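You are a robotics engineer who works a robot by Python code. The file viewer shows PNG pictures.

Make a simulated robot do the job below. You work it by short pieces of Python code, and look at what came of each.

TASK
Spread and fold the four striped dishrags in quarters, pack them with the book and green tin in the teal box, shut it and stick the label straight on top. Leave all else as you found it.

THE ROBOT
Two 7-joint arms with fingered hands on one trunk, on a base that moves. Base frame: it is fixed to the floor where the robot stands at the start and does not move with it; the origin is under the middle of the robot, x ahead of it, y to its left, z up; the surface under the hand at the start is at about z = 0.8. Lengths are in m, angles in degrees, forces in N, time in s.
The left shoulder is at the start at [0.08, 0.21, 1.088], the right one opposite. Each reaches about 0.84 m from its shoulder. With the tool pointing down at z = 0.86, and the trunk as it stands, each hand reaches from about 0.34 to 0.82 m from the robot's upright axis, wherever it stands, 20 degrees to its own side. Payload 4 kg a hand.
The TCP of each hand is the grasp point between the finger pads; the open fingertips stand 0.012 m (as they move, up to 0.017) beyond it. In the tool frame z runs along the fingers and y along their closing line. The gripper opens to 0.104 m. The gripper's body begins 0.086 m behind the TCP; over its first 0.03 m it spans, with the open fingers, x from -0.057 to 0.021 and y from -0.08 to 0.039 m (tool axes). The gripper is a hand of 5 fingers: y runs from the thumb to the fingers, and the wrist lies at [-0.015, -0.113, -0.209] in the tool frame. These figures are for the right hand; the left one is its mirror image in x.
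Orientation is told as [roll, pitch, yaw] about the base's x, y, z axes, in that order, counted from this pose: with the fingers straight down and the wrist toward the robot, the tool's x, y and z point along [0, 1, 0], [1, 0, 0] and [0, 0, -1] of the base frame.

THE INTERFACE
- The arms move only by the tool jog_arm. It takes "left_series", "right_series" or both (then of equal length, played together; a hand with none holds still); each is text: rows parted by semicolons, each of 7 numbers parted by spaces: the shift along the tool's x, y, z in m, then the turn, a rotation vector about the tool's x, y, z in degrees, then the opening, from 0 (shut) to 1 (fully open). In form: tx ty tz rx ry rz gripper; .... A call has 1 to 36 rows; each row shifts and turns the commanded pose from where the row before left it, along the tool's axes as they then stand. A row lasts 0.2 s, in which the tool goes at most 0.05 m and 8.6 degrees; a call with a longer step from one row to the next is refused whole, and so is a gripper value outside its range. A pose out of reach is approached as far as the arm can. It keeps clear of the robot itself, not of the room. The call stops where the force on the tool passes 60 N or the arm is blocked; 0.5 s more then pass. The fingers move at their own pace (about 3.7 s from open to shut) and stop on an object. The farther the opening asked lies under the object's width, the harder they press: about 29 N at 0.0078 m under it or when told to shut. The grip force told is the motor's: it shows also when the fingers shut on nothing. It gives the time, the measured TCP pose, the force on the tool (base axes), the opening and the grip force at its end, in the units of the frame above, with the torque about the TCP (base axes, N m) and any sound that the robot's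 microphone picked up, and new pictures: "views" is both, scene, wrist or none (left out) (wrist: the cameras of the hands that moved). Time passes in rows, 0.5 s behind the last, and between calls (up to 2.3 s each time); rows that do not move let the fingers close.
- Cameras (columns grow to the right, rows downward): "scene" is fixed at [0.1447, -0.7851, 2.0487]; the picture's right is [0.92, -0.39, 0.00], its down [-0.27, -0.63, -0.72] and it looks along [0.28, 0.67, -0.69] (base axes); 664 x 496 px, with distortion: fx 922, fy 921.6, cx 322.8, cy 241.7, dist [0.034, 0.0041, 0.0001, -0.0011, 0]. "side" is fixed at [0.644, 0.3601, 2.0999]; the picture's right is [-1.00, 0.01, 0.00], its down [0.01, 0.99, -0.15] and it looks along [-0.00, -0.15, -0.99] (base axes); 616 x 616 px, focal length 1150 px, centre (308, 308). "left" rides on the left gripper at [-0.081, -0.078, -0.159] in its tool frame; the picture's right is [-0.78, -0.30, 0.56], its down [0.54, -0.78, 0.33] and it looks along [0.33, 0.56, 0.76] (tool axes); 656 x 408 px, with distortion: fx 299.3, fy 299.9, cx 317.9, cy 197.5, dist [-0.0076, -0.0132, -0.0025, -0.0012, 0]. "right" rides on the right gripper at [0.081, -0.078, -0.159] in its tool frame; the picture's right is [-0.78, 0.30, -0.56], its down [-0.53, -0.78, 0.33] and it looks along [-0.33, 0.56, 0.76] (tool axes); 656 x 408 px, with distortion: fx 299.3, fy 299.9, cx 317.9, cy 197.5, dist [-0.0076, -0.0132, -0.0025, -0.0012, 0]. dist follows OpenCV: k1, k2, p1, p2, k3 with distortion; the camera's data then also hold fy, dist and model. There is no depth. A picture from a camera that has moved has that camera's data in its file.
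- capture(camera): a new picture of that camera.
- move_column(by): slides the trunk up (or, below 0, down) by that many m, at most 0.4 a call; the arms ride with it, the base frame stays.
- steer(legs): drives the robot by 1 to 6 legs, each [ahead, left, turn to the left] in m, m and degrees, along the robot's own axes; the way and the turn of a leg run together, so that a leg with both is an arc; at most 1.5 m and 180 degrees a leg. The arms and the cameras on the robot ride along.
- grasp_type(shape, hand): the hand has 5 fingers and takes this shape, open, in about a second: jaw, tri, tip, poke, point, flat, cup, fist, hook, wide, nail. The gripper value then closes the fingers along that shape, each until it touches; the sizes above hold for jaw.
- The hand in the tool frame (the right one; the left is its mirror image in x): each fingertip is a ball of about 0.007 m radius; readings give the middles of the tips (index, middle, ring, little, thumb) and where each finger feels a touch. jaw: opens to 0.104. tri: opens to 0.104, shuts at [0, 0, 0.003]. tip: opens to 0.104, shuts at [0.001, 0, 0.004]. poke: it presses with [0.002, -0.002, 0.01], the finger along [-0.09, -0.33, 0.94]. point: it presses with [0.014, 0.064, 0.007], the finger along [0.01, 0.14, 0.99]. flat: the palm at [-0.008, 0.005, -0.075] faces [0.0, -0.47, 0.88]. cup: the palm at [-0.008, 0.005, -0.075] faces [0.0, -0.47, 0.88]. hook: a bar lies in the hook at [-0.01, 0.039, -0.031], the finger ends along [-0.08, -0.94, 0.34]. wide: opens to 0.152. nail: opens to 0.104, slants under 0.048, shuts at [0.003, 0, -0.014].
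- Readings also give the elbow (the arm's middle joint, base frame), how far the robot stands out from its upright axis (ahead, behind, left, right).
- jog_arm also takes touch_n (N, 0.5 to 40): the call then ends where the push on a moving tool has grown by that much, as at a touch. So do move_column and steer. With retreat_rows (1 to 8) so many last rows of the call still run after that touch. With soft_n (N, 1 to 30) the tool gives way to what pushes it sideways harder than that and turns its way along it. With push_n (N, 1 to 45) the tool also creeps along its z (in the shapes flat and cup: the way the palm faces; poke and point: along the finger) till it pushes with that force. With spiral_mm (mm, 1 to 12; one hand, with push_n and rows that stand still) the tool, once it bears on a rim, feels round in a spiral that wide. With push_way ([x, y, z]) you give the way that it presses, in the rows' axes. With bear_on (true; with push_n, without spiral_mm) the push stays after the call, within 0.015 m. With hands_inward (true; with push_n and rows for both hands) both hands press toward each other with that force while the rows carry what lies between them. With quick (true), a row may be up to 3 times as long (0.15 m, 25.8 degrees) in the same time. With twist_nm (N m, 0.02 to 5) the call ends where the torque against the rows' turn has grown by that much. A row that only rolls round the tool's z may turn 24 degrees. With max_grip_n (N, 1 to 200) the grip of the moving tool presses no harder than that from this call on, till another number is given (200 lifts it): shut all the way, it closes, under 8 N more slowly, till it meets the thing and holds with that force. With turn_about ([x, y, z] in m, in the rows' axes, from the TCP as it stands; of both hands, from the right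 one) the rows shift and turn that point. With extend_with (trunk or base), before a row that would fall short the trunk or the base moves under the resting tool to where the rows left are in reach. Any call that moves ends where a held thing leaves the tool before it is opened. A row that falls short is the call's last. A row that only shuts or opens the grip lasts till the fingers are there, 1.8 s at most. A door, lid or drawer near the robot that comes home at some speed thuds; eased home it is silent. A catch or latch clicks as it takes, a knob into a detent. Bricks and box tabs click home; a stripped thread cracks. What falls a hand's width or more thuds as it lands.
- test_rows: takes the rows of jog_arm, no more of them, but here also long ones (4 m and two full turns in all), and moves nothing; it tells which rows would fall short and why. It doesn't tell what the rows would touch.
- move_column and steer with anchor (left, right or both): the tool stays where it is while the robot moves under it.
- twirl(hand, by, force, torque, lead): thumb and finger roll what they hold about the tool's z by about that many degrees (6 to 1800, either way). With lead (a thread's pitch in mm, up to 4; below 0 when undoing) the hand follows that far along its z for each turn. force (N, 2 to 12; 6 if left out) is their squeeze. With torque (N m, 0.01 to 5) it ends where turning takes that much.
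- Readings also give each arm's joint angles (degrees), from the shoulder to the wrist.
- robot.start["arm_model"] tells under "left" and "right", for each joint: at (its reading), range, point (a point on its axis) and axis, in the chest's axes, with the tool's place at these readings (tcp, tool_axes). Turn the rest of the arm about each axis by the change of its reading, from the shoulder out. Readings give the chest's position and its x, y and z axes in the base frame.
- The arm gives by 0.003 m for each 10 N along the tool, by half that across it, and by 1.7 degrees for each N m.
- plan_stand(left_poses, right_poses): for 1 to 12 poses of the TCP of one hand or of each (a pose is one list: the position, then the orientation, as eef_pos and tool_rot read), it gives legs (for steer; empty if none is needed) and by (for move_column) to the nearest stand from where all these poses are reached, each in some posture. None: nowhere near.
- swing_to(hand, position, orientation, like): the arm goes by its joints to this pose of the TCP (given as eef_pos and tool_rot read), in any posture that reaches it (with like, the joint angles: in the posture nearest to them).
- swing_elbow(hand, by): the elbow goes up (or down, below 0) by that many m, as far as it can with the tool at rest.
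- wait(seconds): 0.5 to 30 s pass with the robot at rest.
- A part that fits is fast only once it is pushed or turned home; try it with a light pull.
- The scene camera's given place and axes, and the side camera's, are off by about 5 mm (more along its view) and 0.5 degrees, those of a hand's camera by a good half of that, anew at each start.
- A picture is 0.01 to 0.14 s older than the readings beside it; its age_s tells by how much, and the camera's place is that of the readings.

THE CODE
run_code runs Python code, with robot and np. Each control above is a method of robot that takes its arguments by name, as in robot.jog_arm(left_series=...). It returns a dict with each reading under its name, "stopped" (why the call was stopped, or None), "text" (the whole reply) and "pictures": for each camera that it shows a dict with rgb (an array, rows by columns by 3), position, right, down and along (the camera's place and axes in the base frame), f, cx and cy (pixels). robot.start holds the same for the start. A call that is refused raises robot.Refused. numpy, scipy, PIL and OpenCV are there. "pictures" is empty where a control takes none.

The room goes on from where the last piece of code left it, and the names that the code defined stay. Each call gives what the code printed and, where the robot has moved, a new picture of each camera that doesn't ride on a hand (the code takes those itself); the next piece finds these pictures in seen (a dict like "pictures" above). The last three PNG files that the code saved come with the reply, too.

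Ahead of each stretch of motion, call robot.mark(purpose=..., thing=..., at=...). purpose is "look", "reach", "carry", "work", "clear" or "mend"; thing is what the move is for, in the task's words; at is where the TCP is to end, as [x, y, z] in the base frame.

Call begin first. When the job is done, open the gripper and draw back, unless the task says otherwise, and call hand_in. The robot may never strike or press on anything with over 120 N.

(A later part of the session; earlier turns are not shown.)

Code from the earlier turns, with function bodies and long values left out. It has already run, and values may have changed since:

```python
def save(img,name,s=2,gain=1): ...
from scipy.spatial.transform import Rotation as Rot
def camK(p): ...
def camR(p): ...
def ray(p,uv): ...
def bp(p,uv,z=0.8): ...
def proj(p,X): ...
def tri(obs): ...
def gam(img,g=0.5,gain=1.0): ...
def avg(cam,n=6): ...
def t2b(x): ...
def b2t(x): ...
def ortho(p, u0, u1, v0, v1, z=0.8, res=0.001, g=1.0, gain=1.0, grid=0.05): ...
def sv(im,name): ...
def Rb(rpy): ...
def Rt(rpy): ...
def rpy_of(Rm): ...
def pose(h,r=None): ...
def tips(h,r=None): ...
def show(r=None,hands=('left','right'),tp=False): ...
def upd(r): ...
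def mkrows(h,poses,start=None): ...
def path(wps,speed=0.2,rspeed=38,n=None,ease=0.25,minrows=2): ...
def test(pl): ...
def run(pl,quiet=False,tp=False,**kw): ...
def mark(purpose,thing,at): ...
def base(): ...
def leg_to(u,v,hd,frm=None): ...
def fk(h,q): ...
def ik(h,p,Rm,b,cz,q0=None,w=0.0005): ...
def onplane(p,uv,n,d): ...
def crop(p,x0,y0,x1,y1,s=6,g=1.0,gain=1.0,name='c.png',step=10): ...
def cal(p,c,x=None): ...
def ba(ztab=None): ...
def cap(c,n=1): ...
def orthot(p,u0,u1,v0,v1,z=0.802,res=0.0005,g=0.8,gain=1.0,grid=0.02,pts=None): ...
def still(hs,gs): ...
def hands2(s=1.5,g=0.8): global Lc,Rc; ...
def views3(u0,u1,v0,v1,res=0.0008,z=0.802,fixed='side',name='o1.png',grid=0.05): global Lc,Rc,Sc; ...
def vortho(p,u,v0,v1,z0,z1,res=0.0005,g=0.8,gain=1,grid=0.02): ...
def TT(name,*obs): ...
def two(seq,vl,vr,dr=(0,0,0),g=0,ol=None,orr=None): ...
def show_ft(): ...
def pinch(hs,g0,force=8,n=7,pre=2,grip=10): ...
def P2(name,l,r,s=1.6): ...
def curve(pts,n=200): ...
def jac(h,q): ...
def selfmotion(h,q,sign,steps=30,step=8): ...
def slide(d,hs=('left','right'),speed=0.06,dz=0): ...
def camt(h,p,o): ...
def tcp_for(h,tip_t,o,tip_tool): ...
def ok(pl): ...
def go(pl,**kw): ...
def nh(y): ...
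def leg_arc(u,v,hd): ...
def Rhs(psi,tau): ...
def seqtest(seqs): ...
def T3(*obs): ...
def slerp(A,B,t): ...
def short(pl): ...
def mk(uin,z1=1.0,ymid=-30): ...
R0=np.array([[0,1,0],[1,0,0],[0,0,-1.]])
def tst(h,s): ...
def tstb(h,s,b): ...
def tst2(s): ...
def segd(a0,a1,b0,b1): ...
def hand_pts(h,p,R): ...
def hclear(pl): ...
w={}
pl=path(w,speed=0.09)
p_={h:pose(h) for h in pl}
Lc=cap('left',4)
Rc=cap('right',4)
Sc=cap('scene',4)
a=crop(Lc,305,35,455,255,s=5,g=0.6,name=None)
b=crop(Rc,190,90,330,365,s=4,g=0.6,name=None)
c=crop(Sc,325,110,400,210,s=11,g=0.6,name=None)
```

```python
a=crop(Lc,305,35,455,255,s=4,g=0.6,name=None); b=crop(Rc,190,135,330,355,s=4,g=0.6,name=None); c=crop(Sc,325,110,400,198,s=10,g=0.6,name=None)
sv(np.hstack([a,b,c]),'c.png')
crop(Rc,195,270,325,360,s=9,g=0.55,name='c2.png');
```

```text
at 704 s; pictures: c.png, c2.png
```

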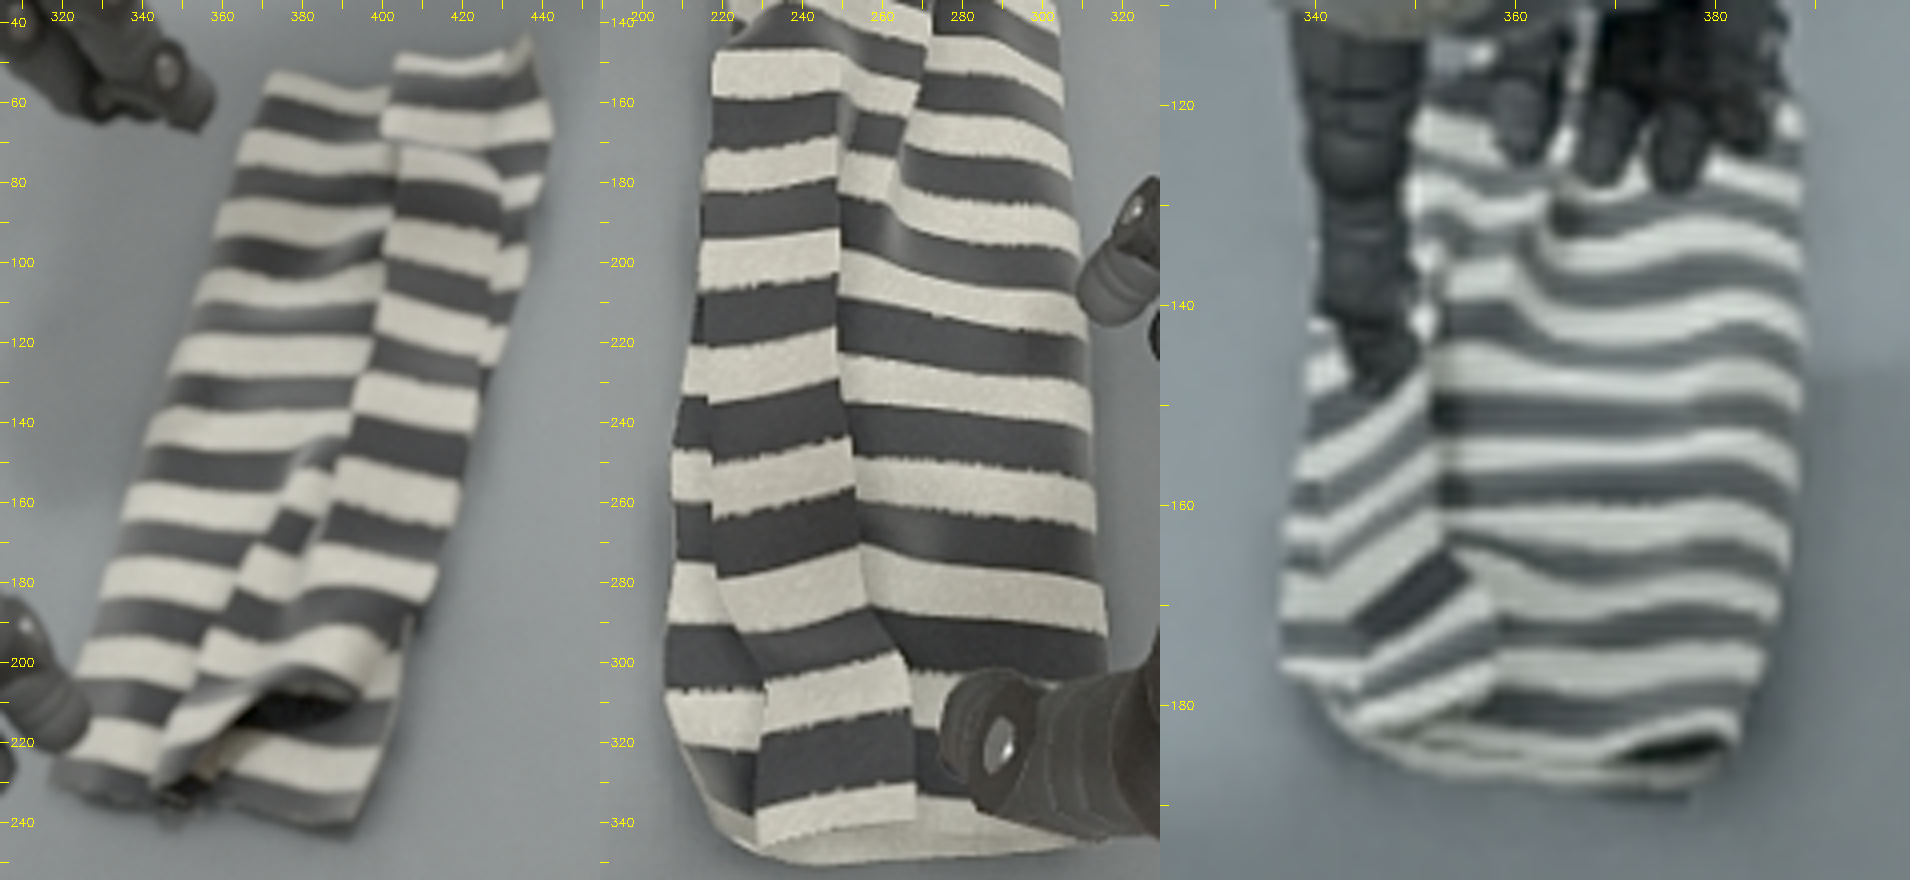

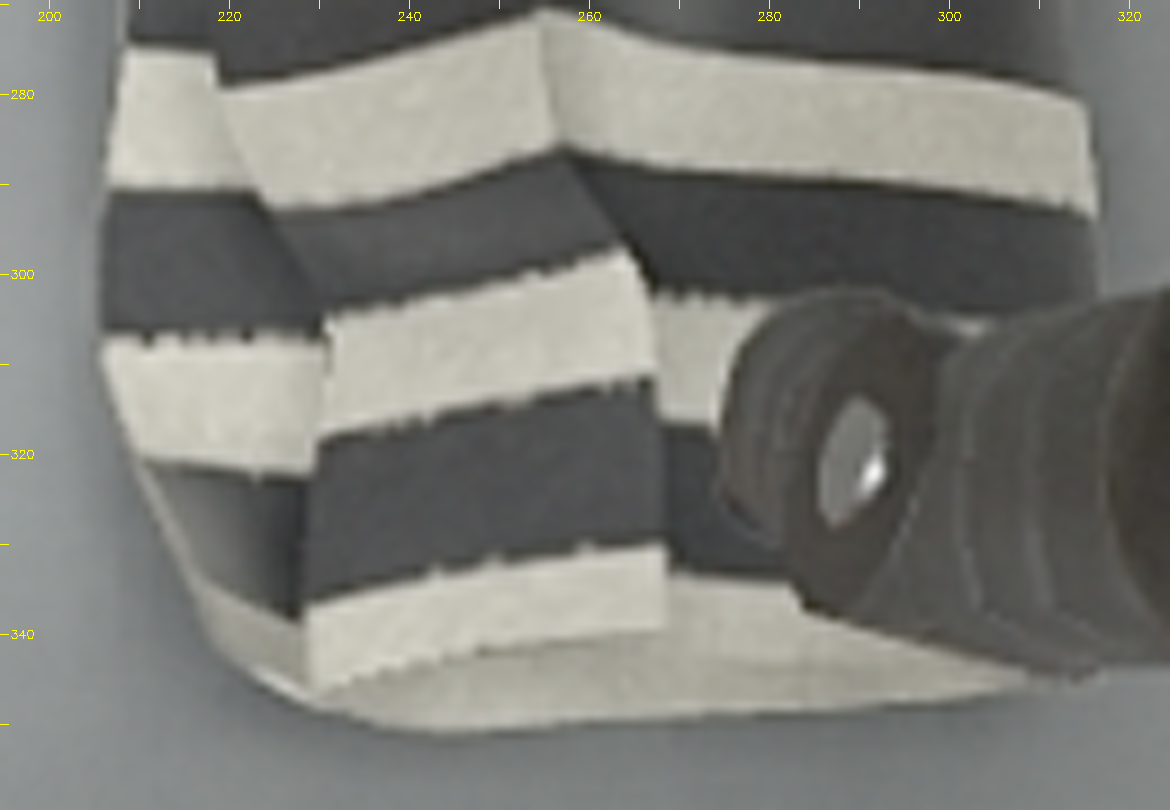

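```python
pl=path({'left':[((0.52,1.0,0.865),(0,-2,-28),0.38),((0.532,0.978,0.84),(0,-2,-22),0.38),((0.532,0.978,0.8165),(0,-2,-22),0.38)],
         'right':[((0.52,0.835,0.875),(0,-2,35),0.4),((0.518,0.828,0.86),(0,-2,22),0.3),((0.518,0.828,0.85),(0,-2,20),0.3)]},speed=0.11)
print(short(pl),np.linalg.norm(camt('left',pl['left'][-1][0],pl['left'][-1][1])-camt('right',pl['right'][-1][0],pl['right'][-1][1])))
mark('mend','black dishrag, tucked corner',(0.532,0.978,0.8165))
r=go(pl,tp=True)
r=upd(robot.jog_arm(**still(['left'],[0.3,0.22,0.14,0.07,0,0]),max_grip_n=8)); show(r,hands=('left',),tp=True)
p=pose('left')[0]
r=go(path({'left':[(p+[0.002,0,0.02],None,None),(p+[0.012,0,0.058],None,None)]},speed=0.08),tp=True)
hands2(1.5)
```

```text
every row is in reach 0.0686492655541888
t 706.8 stopped: None | base [-0.0021  0.8758] 0.9 chest z 1.2298
  left [0.5319 0.9773 0.8163] [ -0.1  -1.9 -22.2] F [-1.1  1.2  0.9] w 0.0392 gf 0.1 q [ 33  25 -58  86  19 -61   4] elb [0.16 1.17 0.95]
    tips [[0.5549, 0.9614, 0.8132], [0.5613, 0.977, 0.8133], [0.5678, 0.9931, 0.817], [0.5752, 1.005, 0.8293], [0.5061, 0.9881, 0.8125]]
  right [0.518  0.8275 0.8497] [ 0.1 -1.9 19.8] F [-0.4  0.1 -0.1] w 0.0316 gf 0.0 q [-22  17   6  93   1 -71  -4] elb [0.14 0.7  0.94]
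    tips [[0.5374, 0.8404, 0.8476], [0.5427, 0.8249, 0.8463], [0.5484, 0.8089, 0.8505], [0.5569, 0.7953, 0.8622], [0.4968, 0.8202, 0.8465]]
  > left joints allow a turn about the tool's z of: [130.0, -160.0]
  > right joints allow a turn about the tool's z of: [170.0, -170.0]
t 708.4 stopped: stopped in row 3 (left hand): the held thing left the tool; the commanded pose is now the measured one | base [-0.0021  0.8758] 0.9 chest z 1.2298
  left [0.5319 0.9774 0.8165] [ -0.1  -1.9 -22.2] F [-1.   1.3  0.9] w 0.0168 gf 1.0 q [ 33  25 -58  86  19 -61   4] elb [0.16 1.17 0.95]
    tips [[0.5427, 0.9668, 0.8123], [0.551, 0.9817, 0.8138], [0.555, 0.9979, 0.8171], [0.5619, 1.0112, 0.8287], [0.5201, 0.9818, 0.8141]]
  > left_mean force: [-0.59, 1.49, 0.87]
  > right_mean force: [-0.33, 0.31, -0.01]
  > left joints allow a turn about the tool's z of: [130.0, -160.0]
  > stopped in row 3 (left hand): the held thing left the tool; the commanded pose is now the measured one
t 710.1 stopped: None | base [-0.0021  0.8758] 0.9 chest z 1.2298
  left [0.5443 0.9777 0.8755] [ -0.1  -2.  -22.1] F [-2.1  1.2  0.3] w 0.0126 gf 7.8 q [ 29  32 -54  90  23 -70   7] elb [0.2  1.18 0.97]
    tips [[0.5514, 0.9695, 0.8747], [0.5586, 0.9836, 0.8743], [0.5633, 1.0011, 0.8758], [0.5693, 1.0144, 0.8875], [0.5393, 0.978, 0.8744]]
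  > left joints allow a turn about the tool's z of: [140.0, -170.0]
at 711 s; pictures: scene, side, hands.png
```

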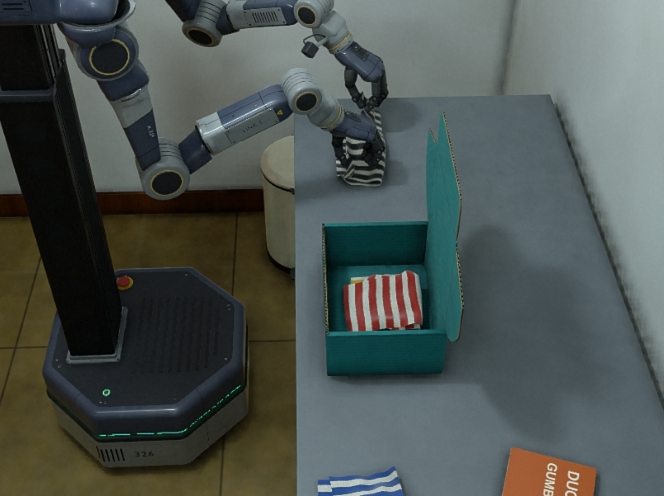

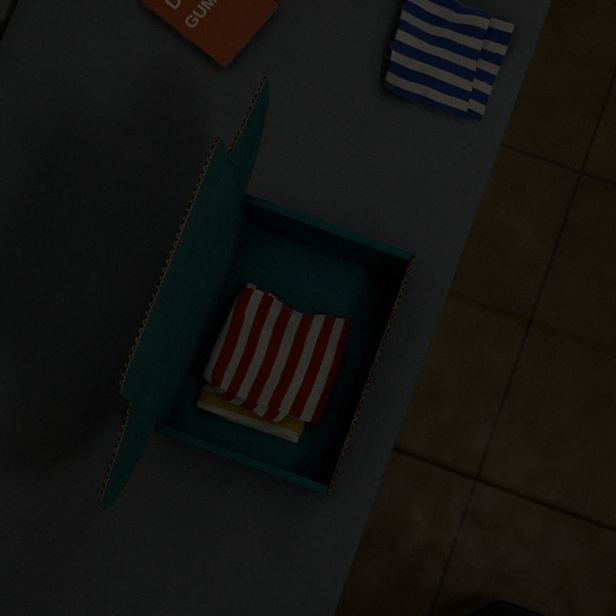

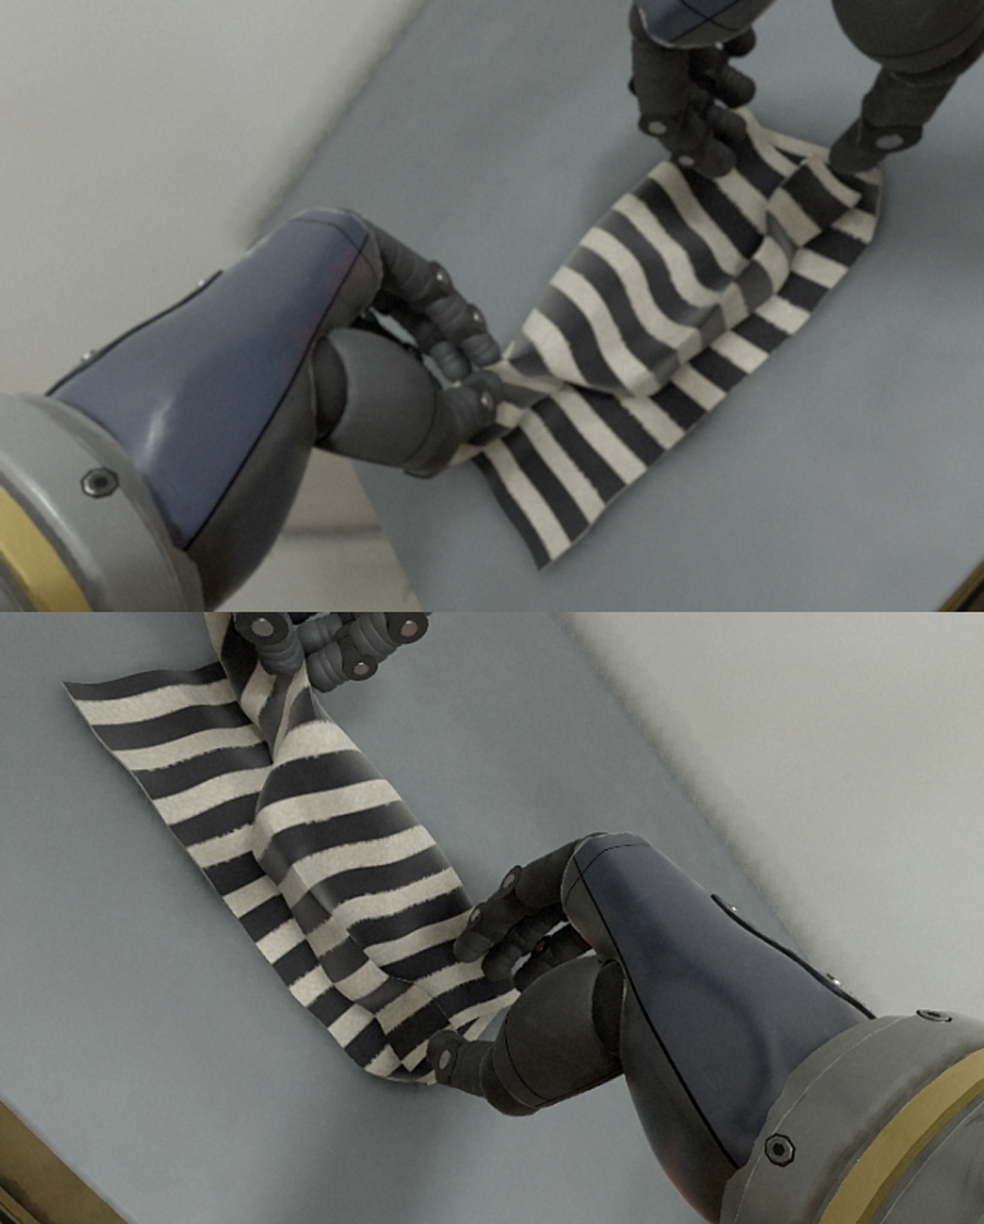

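```python
Lc=cap('left',4);Rc=cap('right',4);Sc=cap('scene',4)
a=crop(Lc,255,210,415,390,s=5,g=0.55,name=None); b=crop(Rc,110,0,260,180,s=5,g=0.55,name=None)
sv(np.hstack([a,b]),'c.png')
crop(Sc,325,90,405,198,s=9,g=0.6,name='c2.png')
views3(0.44,0.68,0.74,1.08,res=0.00055,z=0.803,fixed='scene',grid=0.02)
```

```text
at 711 s; pictures: c.png, c2.png, o1.png
```

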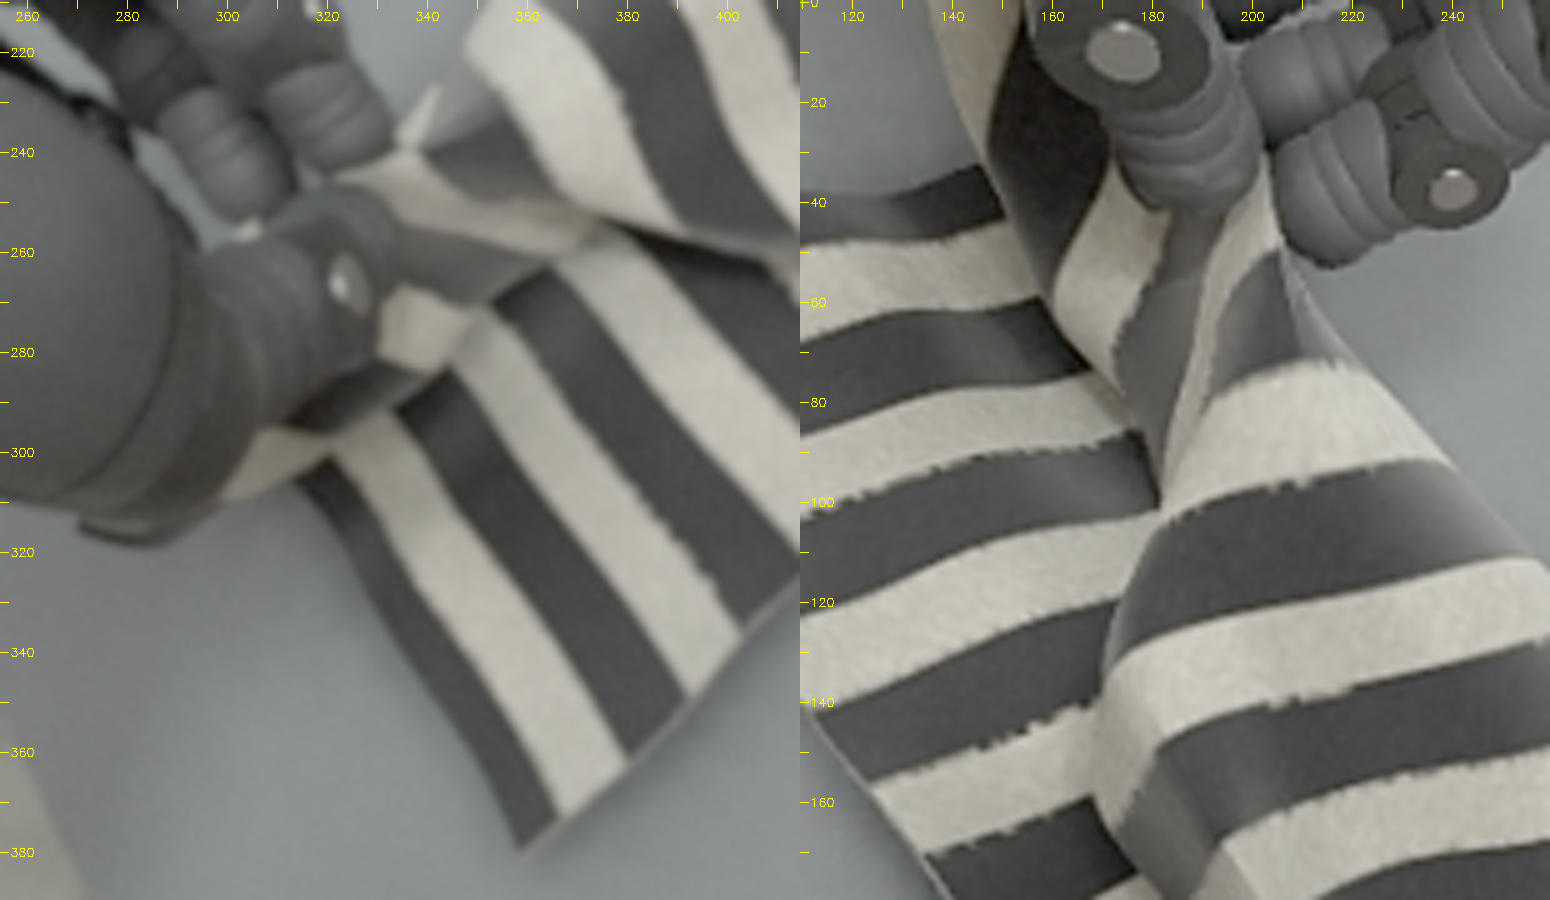

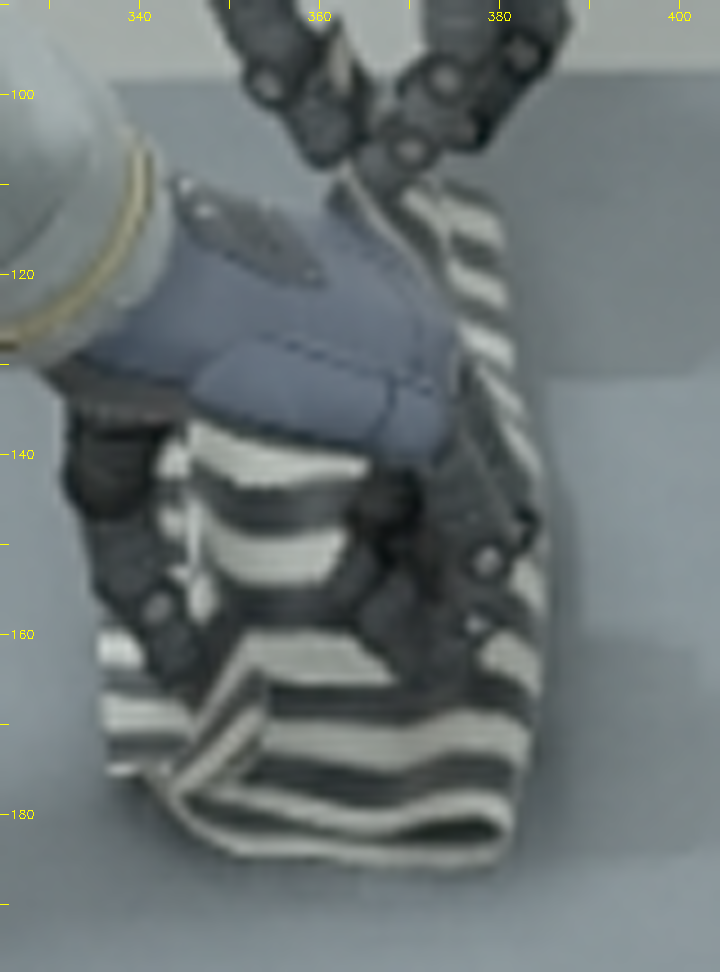

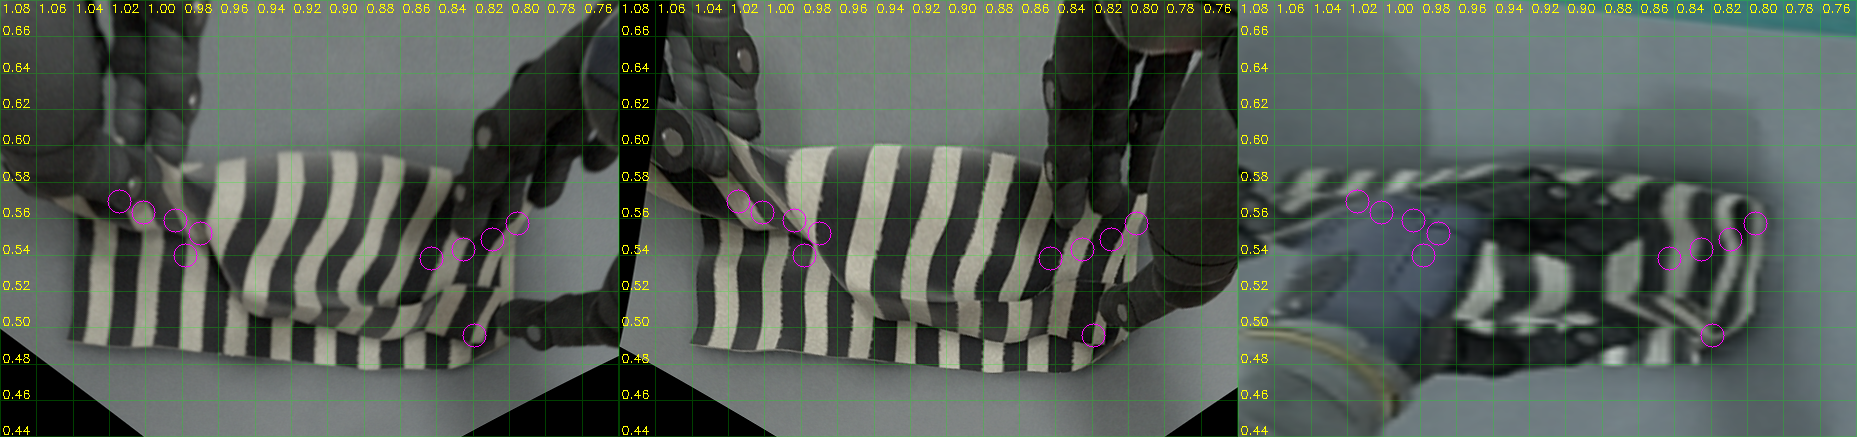

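```python
pl=path({'left':[((0.50,0.986,0.872),(0,-2,-12),0.0),((0.492,0.986,0.842),(0,-2,-8),0.0),((0.522,0.983,0.819),(0,-2,-6),0.0)],
         'right':[((0.518,0.815,0.86),(0,-2,22),0.3),((0.518,0.808,0.862),(0,-2,22),0.3),((0.518,0.805,0.862),(0,-2,22),0.3)]},speed=0.07)
print(short(pl),np.linalg.norm(camt('left',pl['left'][-1][0],pl['left'][-1][1])-camt('right',pl['right'][-1][0],pl['right'][-1][1])))
mark('mend','black dishrag, smooth the top layer',(0.522,0.983,0.819))
r=go(pl,tp=True)
hands2(1.5)
views3(0.44,0.68,0.74,1.08,res=0.00055,z=0.805,fixed='scene',grid=0.02)
```

```text
every row is in reach 0.07840132804037726
t 713.1 stopped: None | base [-0.0021  0.8758] 0.9 chest z 1.2299
  left [0.5216 0.9821 0.8177] [ 0.  -2.  -5.9] F [-1.5  1.2  0.6] w 0.0126 gf 7.9 q [ 30  21 -57  90   2 -65  24] elb [0.15 1.15 0.95]
    tips [[0.5306, 0.9763, 0.8169], [0.5336, 0.9927, 0.8152], [0.5333, 1.0099, 0.818], [0.5353, 1.0244, 0.8297], [0.5167, 0.981, 0.8166]]
  right [0.518  0.8049 0.8617] [-0.1 -2.2 21.8] F [ 0.6  0.  -0.7] w 0.0311 gf 0.1 q [-18  16   7  96   4 -73 -10] elb [0.14 0.69 0.94]
    tips [[0.5372, 0.8207, 0.8576], [0.5427, 0.8032, 0.8585], [0.549, 0.7874, 0.8627], [0.5579, 0.7742, 0.8745], [0.4957, 0.7955, 0.858]]
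  > left joints allow a turn about the tool's z of: [170.0, -160.0]
  > right joints allow a turn about the tool's z of: [180.0, -180.0]
at 713 s; pictures: scene, side, hands.png, o1.png
```

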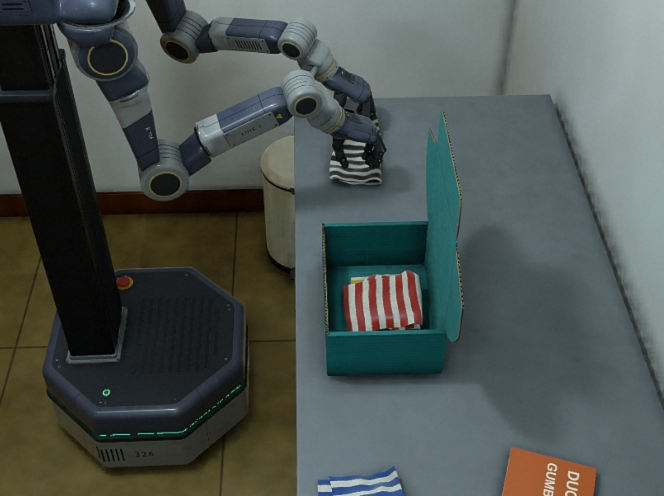

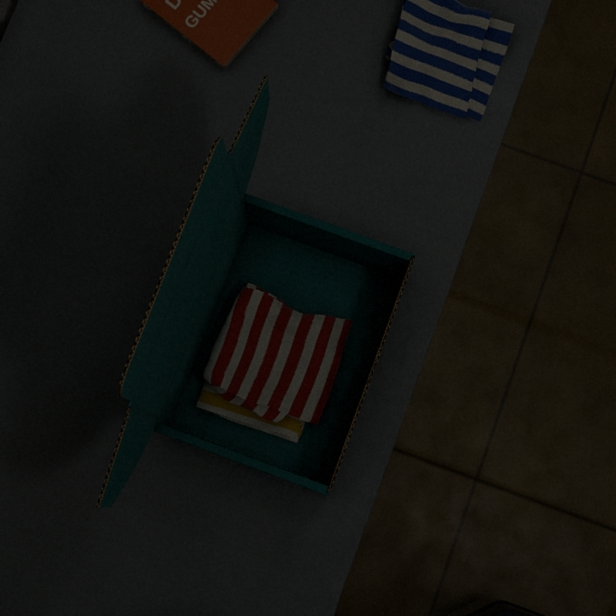

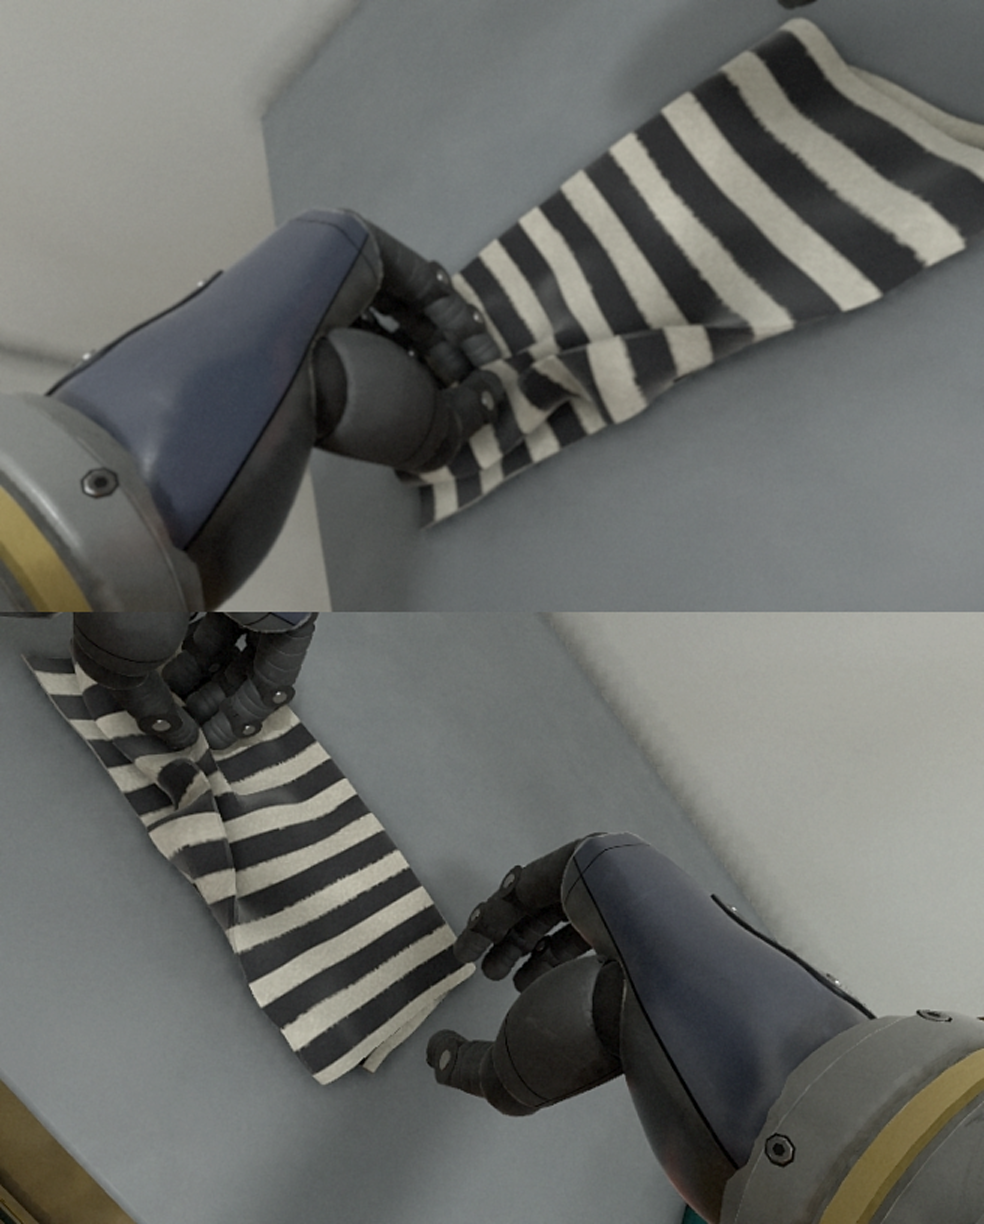

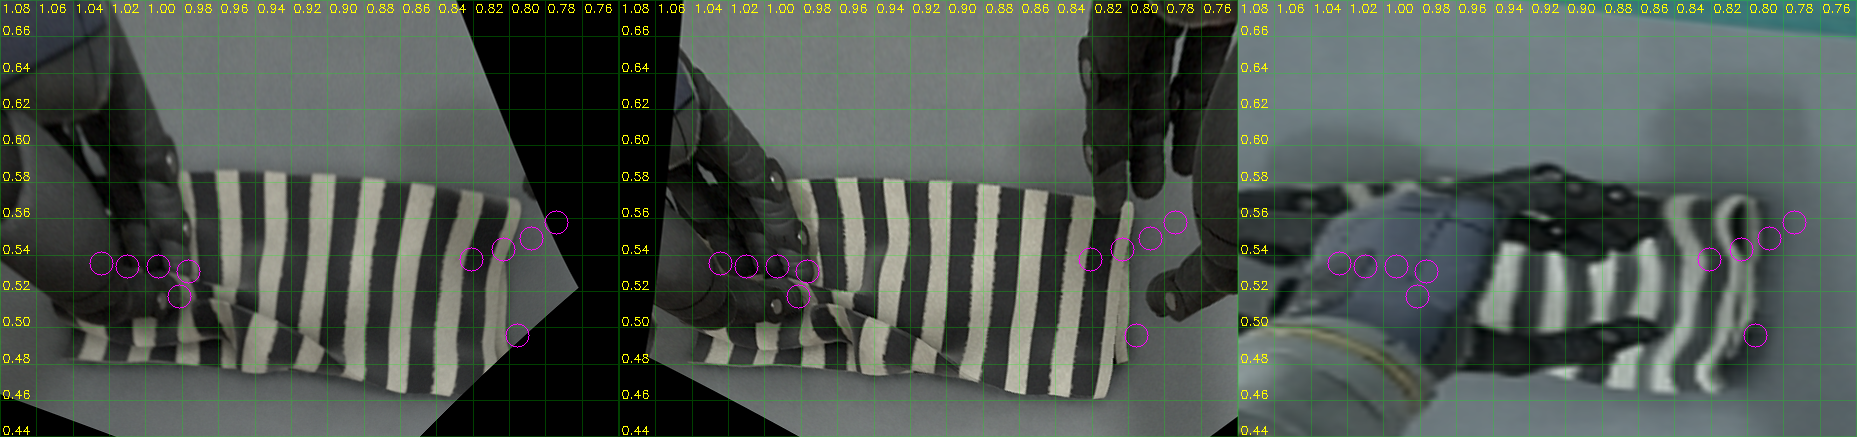

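```python
R_=Rt((0,-2,-4)); y=np.array([np.cos(np.radians(-4)),np.sin(np.radians(-4)),0])
p0=np.array([0.513,0.984,0.817]); p1=np.array([0.513,0.984,0.8135])
rows=[(pose('left')[0]*0.5+p0*0.5,R_,0.0),(p0,R_,0.0),(p1,R_,0.0)]
for g in (0.14,0.22,0.30,0.38,0.46,0.54,0.62):
    rows.append((p1+y*(g-0.11)*0.052+[0,0,-0.0005],R_,g))
pe=rows[-1][0]
rows+=[(pe,R_,0.62),(pe+[0,0,0.012],R_,0.62),(pe+[-0.005,0.01,0.04],R_,0.62)]
mark('mend','black dishrag, smooth the top layer',pe)
r=go({'left':rows},tp=True)
hands2(1.5)
views3(0.44,0.68,0.74,1.08,res=0.00055,z=0.805,fixed='scene',grid=0.02)
```

```text
t 716.3 stopped: None | base [-0.0021  0.8758] 0.9 chest z 1.2301
  left [0.5342 0.9929 0.8536] [-0.1 -2.  -4.2] F [-1.1  2.  -0.1] w 0.0627 gf 0.0 q [ 29  26 -56  92   6 -71  26] elb [0.17 1.16 0.96]
    tips [[0.5726, 0.984, 0.8511], [0.5742, 1.0008, 0.8515], [0.575, 1.0176, 0.8537], [0.5773, 1.0321, 0.8672], [0.4946, 0.9956, 0.8494]]
  > left joints allow a turn about the tool's z of: [180.0, -160.0]
at 716 s; pictures: scene, side, hands.png, o1.png
```

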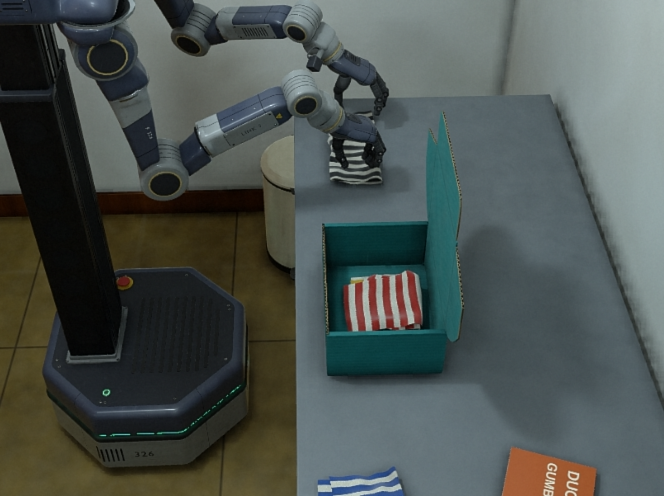

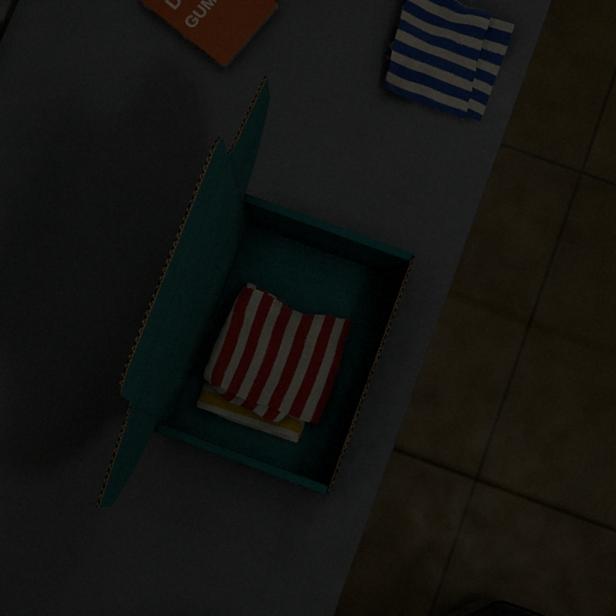

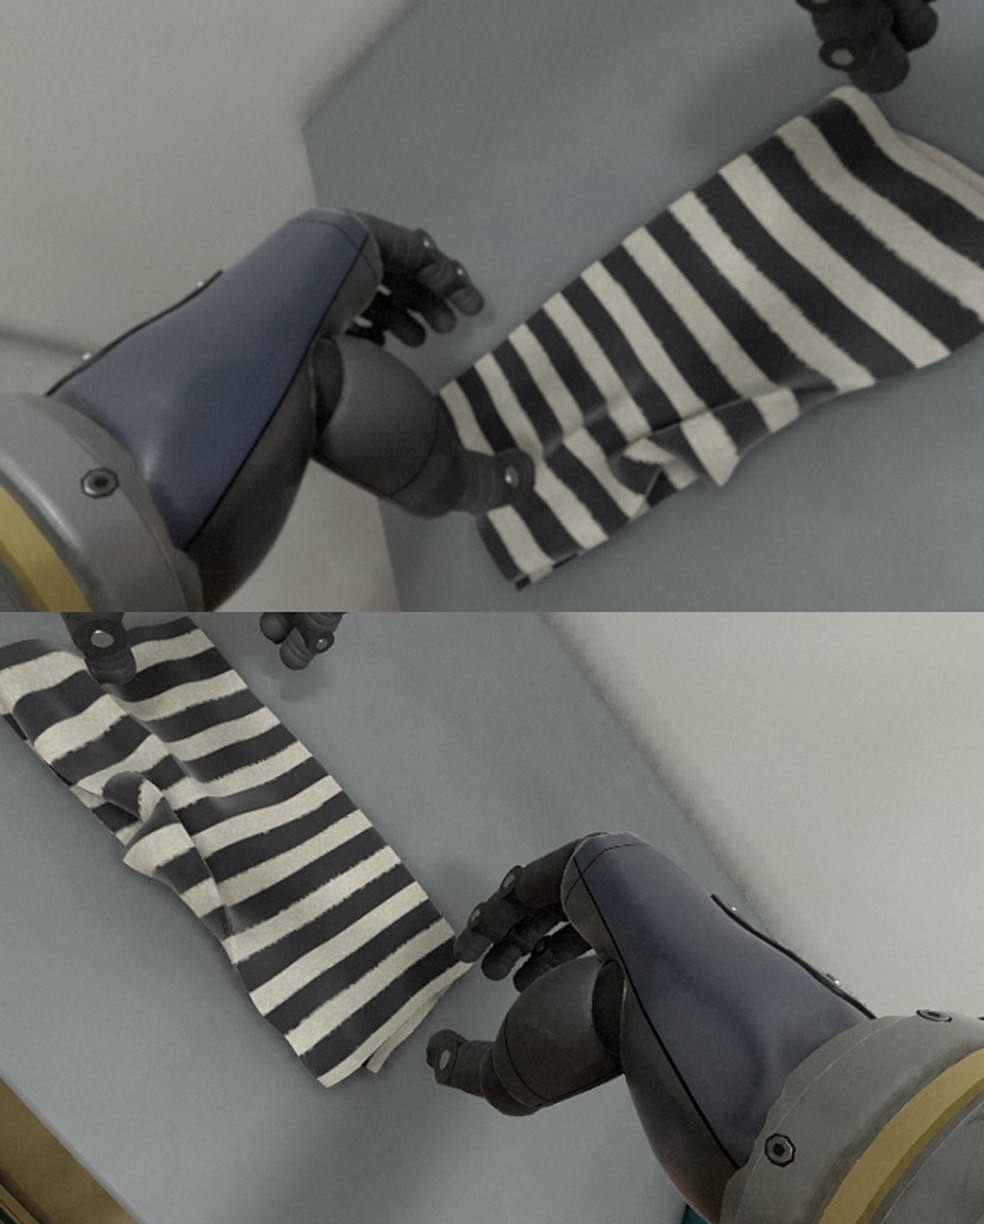

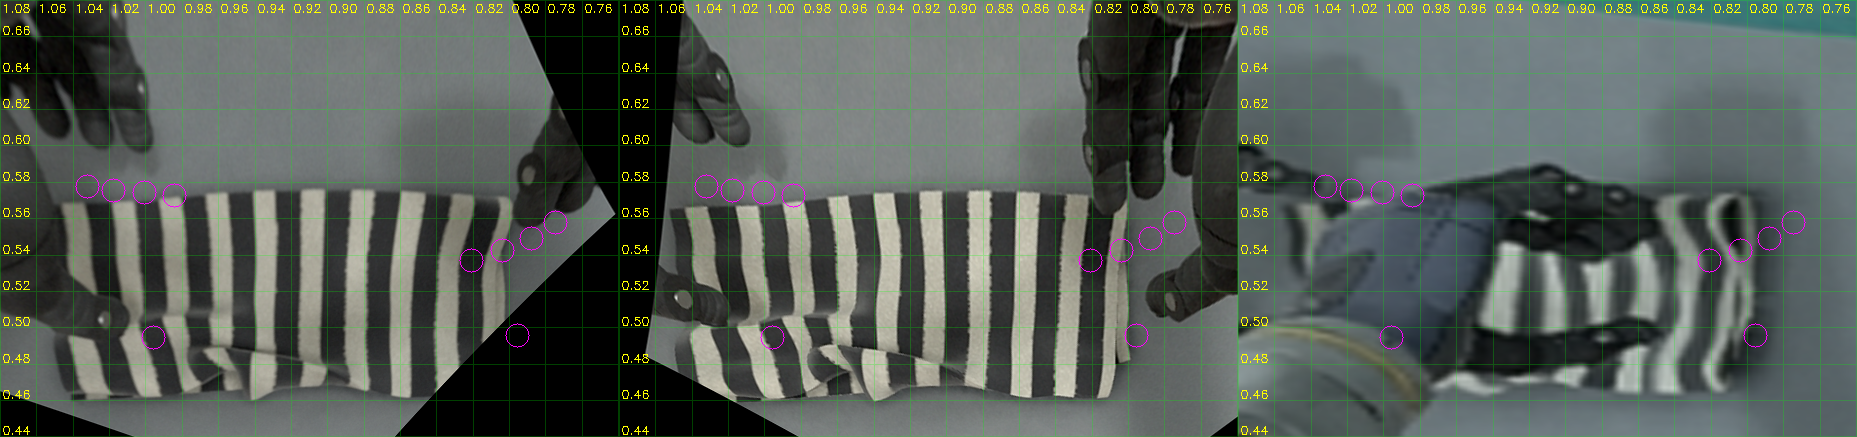

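```python
pl=path({'left':[((0.528,0.975,0.87),(0,-2,-35),0.75),((0.521,0.935,0.855),(0,-2,-80),0.85),((0.52,0.9275,0.835),(0,-2,-89),0.85),((0.52,0.9275,0.8135),(0,-2,-89),0.85)],
         'right':[((0.49,0.76,0.90),(0,-8,25),0.4),((0.45,0.70,0.96),(0,-18,30),0.5),((0.43,0.68,0.99),(0,-22,30),0.5),((0.43,0.68,1.0),(0,-22,30),0.5)]},speed=0.13,rspeed=40)
print(short(pl),len(pl['left']),hclear(pl))
mark('reach','black dishrag, second fold',(0.52,0.9275,0.8135))
r=go(pl,tp=True)
hands2(1.5)
```

```text
every row is in reach 16 [0.08, 0.09, 0.11, 0.13, 0.16, 0.18, 0.21, 0.23, 0.24, 0.24, 0.24, 0.25, 0.27, 0.28, 0.28, 0.29]
t 719.9 stopped: None | base [-0.0021  0.8758] 0.9 chest z 1.23
  left [0.5204 0.9266 0.8137] [ -0.2  -2.  -88.8] F [-0.4  0.7 -0.1] w 0.0868 gf 0.0 q [ 21  46 -58  58  74 -73 -71] elb [0.26 1.18 1.01]
    tips [[0.5151, 0.8742, 0.8115], [0.532, 0.8753, 0.8111], [0.5496, 0.8761, 0.8158], [0.5639, 0.8774, 0.8297], [0.5186, 0.9779, 0.8086]]
  right [0.4306 0.6791 1.0006] [  0.2 -22.1  30. ] F [ 0.4  0.1 -3.1] w 0.0512 gf 0.1 q [  4   7  24 127  44 -93 -38] elb [0.1  0.68 0.93]
    tips [[0.4545, 0.7003, 1.0094], [0.4635, 0.6853, 1.009], [0.4715, 0.6699, 1.0127], [0.4762, 0.6551, 1.0241], [0.4046, 0.6644, 0.9855]]
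  > left joints allow a turn about the tool's z of: [60.0, -210.0]
  > right joints allow a turn about the tool's z of: [100.0, -210.0]
at 720 s; pictures: scene, side, hands.png
```

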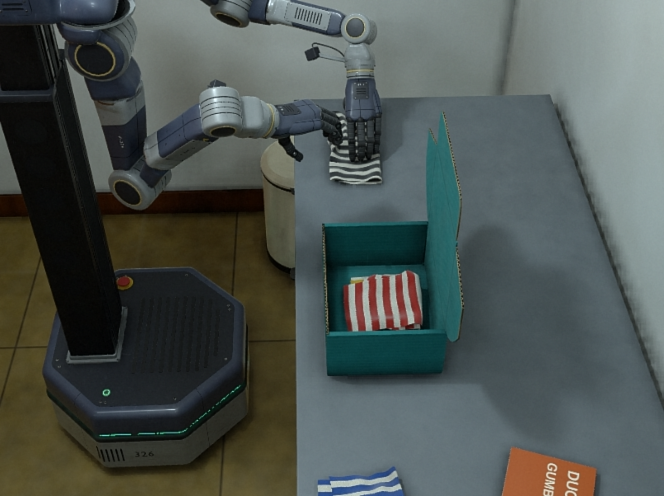

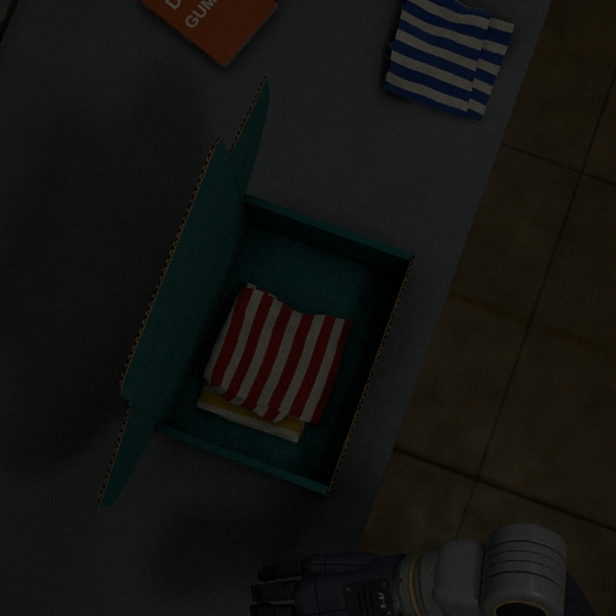

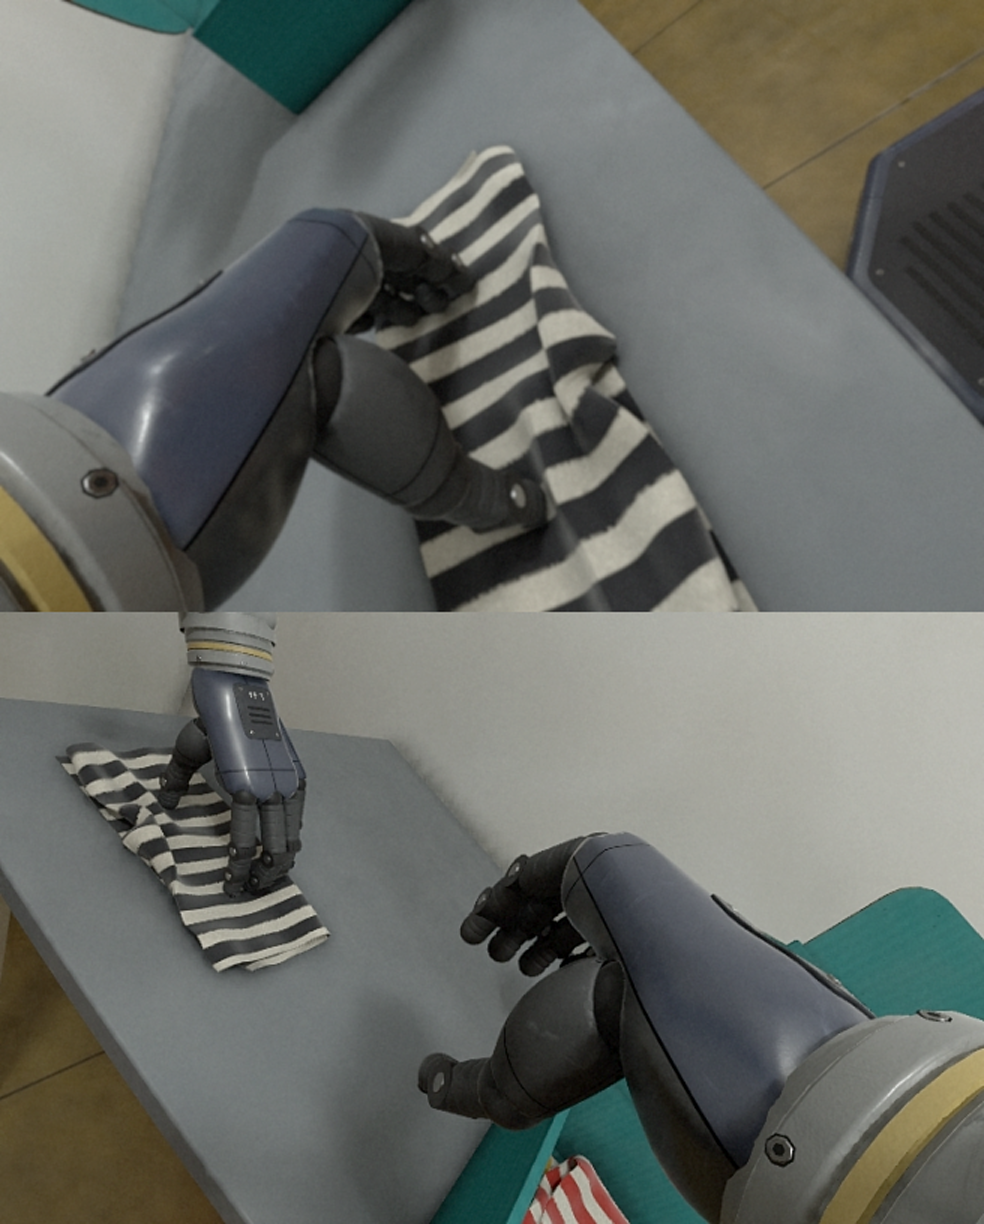

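```python
p=pose('left')[0]; Ra=Rt((0,-0.8,-89)); Rb=Rt((0,-2,-89))
gs=[0.85]*3+list(np.linspace(0.85,0,11)[1:])+[0]
rows=[(p,slerp(Ra,Rb,max(0,1-g/0.6)),g) for g in gs]
mark('work','fold black dishrag in quarters',(0.52,0.9275,0.87))
r=run({'left':rows},tp=True,push_n=9,max_grip_n=10)
if r['stopped'] and 'left the tool' in r['stopped']:
    g1=r['left_grip_width']/0.104
    r=upd(robot.jog_arm(**still(['left'],[g1]*2+list(np.linspace(g1,0,max(4,int(g1/0.08)))[1:])+[0]),push_n=9,max_grip_n=10)); show(r,hands=('left',),tp=True)
print(r['left_fingertips'])
hands2(1.5)
```

```text
Traceback (most recent call last):
  File "code241", line 5, in <module>
    r=run({'left':rows},tp=True,push_n=9,max_grip_n=10)
  File "code4", line 77, in run
    r=upd(robot.jog_arm(**{h+'_series':mkrows(h,pl[h]) for h in pl},**kw))
                                       ~~~~~~^^^^^^^^^
  File "code4", line 31, in mkrows
    p,Rm=start or pose(h); out=[]
                  ~~~~^^^
  File "code4", line 13, in pose
    return b2t(r[h+'_eef_pos']), TM.T@Rb(r[h+'_tool_rot'])
                                      ~~^^^^^^^^^^^^^^^^^^
TypeError: 'numpy.ndarray' object is not callable
at 720 s; pictures: none, as the robot has not moved
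```

```python
def Rb(rpy): return Rot.from_euler('xyz',rpy,degrees=True).as_matrix()@R0
show(tp=True)
p,Rm_=pose('left'); assert np.allclose(rpy_of(Rm_),(-0.2,-2,-88.8),atol=0.3)
Ra_=Rt((0,-0.8,-89)); Rb_=Rt((0,-2,-89))
gs=[0.85]*3+list(np.linspace(0.85,0,11)[1:])+[0]
rows=[(p,slerp(Ra_,Rb_,max(0,1-g/0.6)),g) for g in gs]
mark('work','fold black dishrag in quarters',(0.52,0.9275,0.87))
r=run({'left':rows},tp=True,push_n=9,max_grip_n=10)
if r['stopped'] and 'left the tool' in r['stopped']:
    g1=r['left_grip_width']/0.104
    r=upd(robot.jog_arm(**still(['left'],[g1]*2+list(np.linspace(g1,0,max(4,int(g1/0.08)))[1:])+[0]),push_n=9,max_grip_n=10)); show(r,hands=('left',),tp=True)
print(r['left_fingertips'])
hands2(1.5)
```

```text
t 719.9 stopped: None | base [-0.0021  0.8758] 0.9 chest z 1.23
  left [0.5204 0.9266 0.8137] [ -0.2  -2.  -88.8] F [-0.4  0.7 -0.1] w 0.0868 gf 0.0 q [ 21  46 -58  58  74 -73 -71] elb [0.26 1.18 1.01]
    tips [[0.5151, 0.8742, 0.8115], [0.532, 0.8753, 0.8111], [0.5496, 0.8761, 0.8158], [0.5639, 0.8774, 0.8297], [0.5186, 0.9779, 0.8086]]
  right [0.4306 0.6791 1.0006] [  0.2 -22.1  30. ] F [ 0.4  0.1 -3.1] w 0.0512 gf 0.1 q [  4   7  24 127  44 -93 -38] elb [0.1  0.68 0.93]
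    tips [[0.4545, 0.7003, 1.0094], [0.4635, 0.6853, 1.009], [0.4715, 0.6699, 1.0127], [0.4762, 0.6551, 1.0241], [0.4046, 0.6644, 0.9855]]
  > left joints allow a turn about the tool's z of: [60.0, -210.0]
  > right joints allow a turn about the tool's z of: [100.0, -210.0]
t 723.4 stopped: None | base [-0.0021  0.8758] 0.9 chest z 1.23
  left [0.5209 0.9245 0.8107] [  0.5  -2.5 -89.3] F [-1.8 -1.4  9.2] w 0.0196 gf 9.7 q [ 20  46 -57  58  74 -72 -73] elb [0.26 1.18 1.01]
    tips [[0.5167, 0.9115, 0.8092], [0.5317, 0.9096, 0.8078], [0.5488, 0.912, 0.8111], [0.564, 0.9107, 0.8243], [0.5196, 0.932, 0.8104]]
  > left joints allow a turn about the tool's z of: [60.0, -210.0]
  off goal left [ 0.0005 -0.0022 -0.003 ]
[[-0.0043, 0.0128, 0.002], [0.0106, 0.0148, 0.0036], [0.0278, 0.0128, 0.0004], [0.0431, 0.0149, -0.0126], [-0.0012, -0.0076, 0.0]]
at 723 s; pictures: scene, side, hands.png
```

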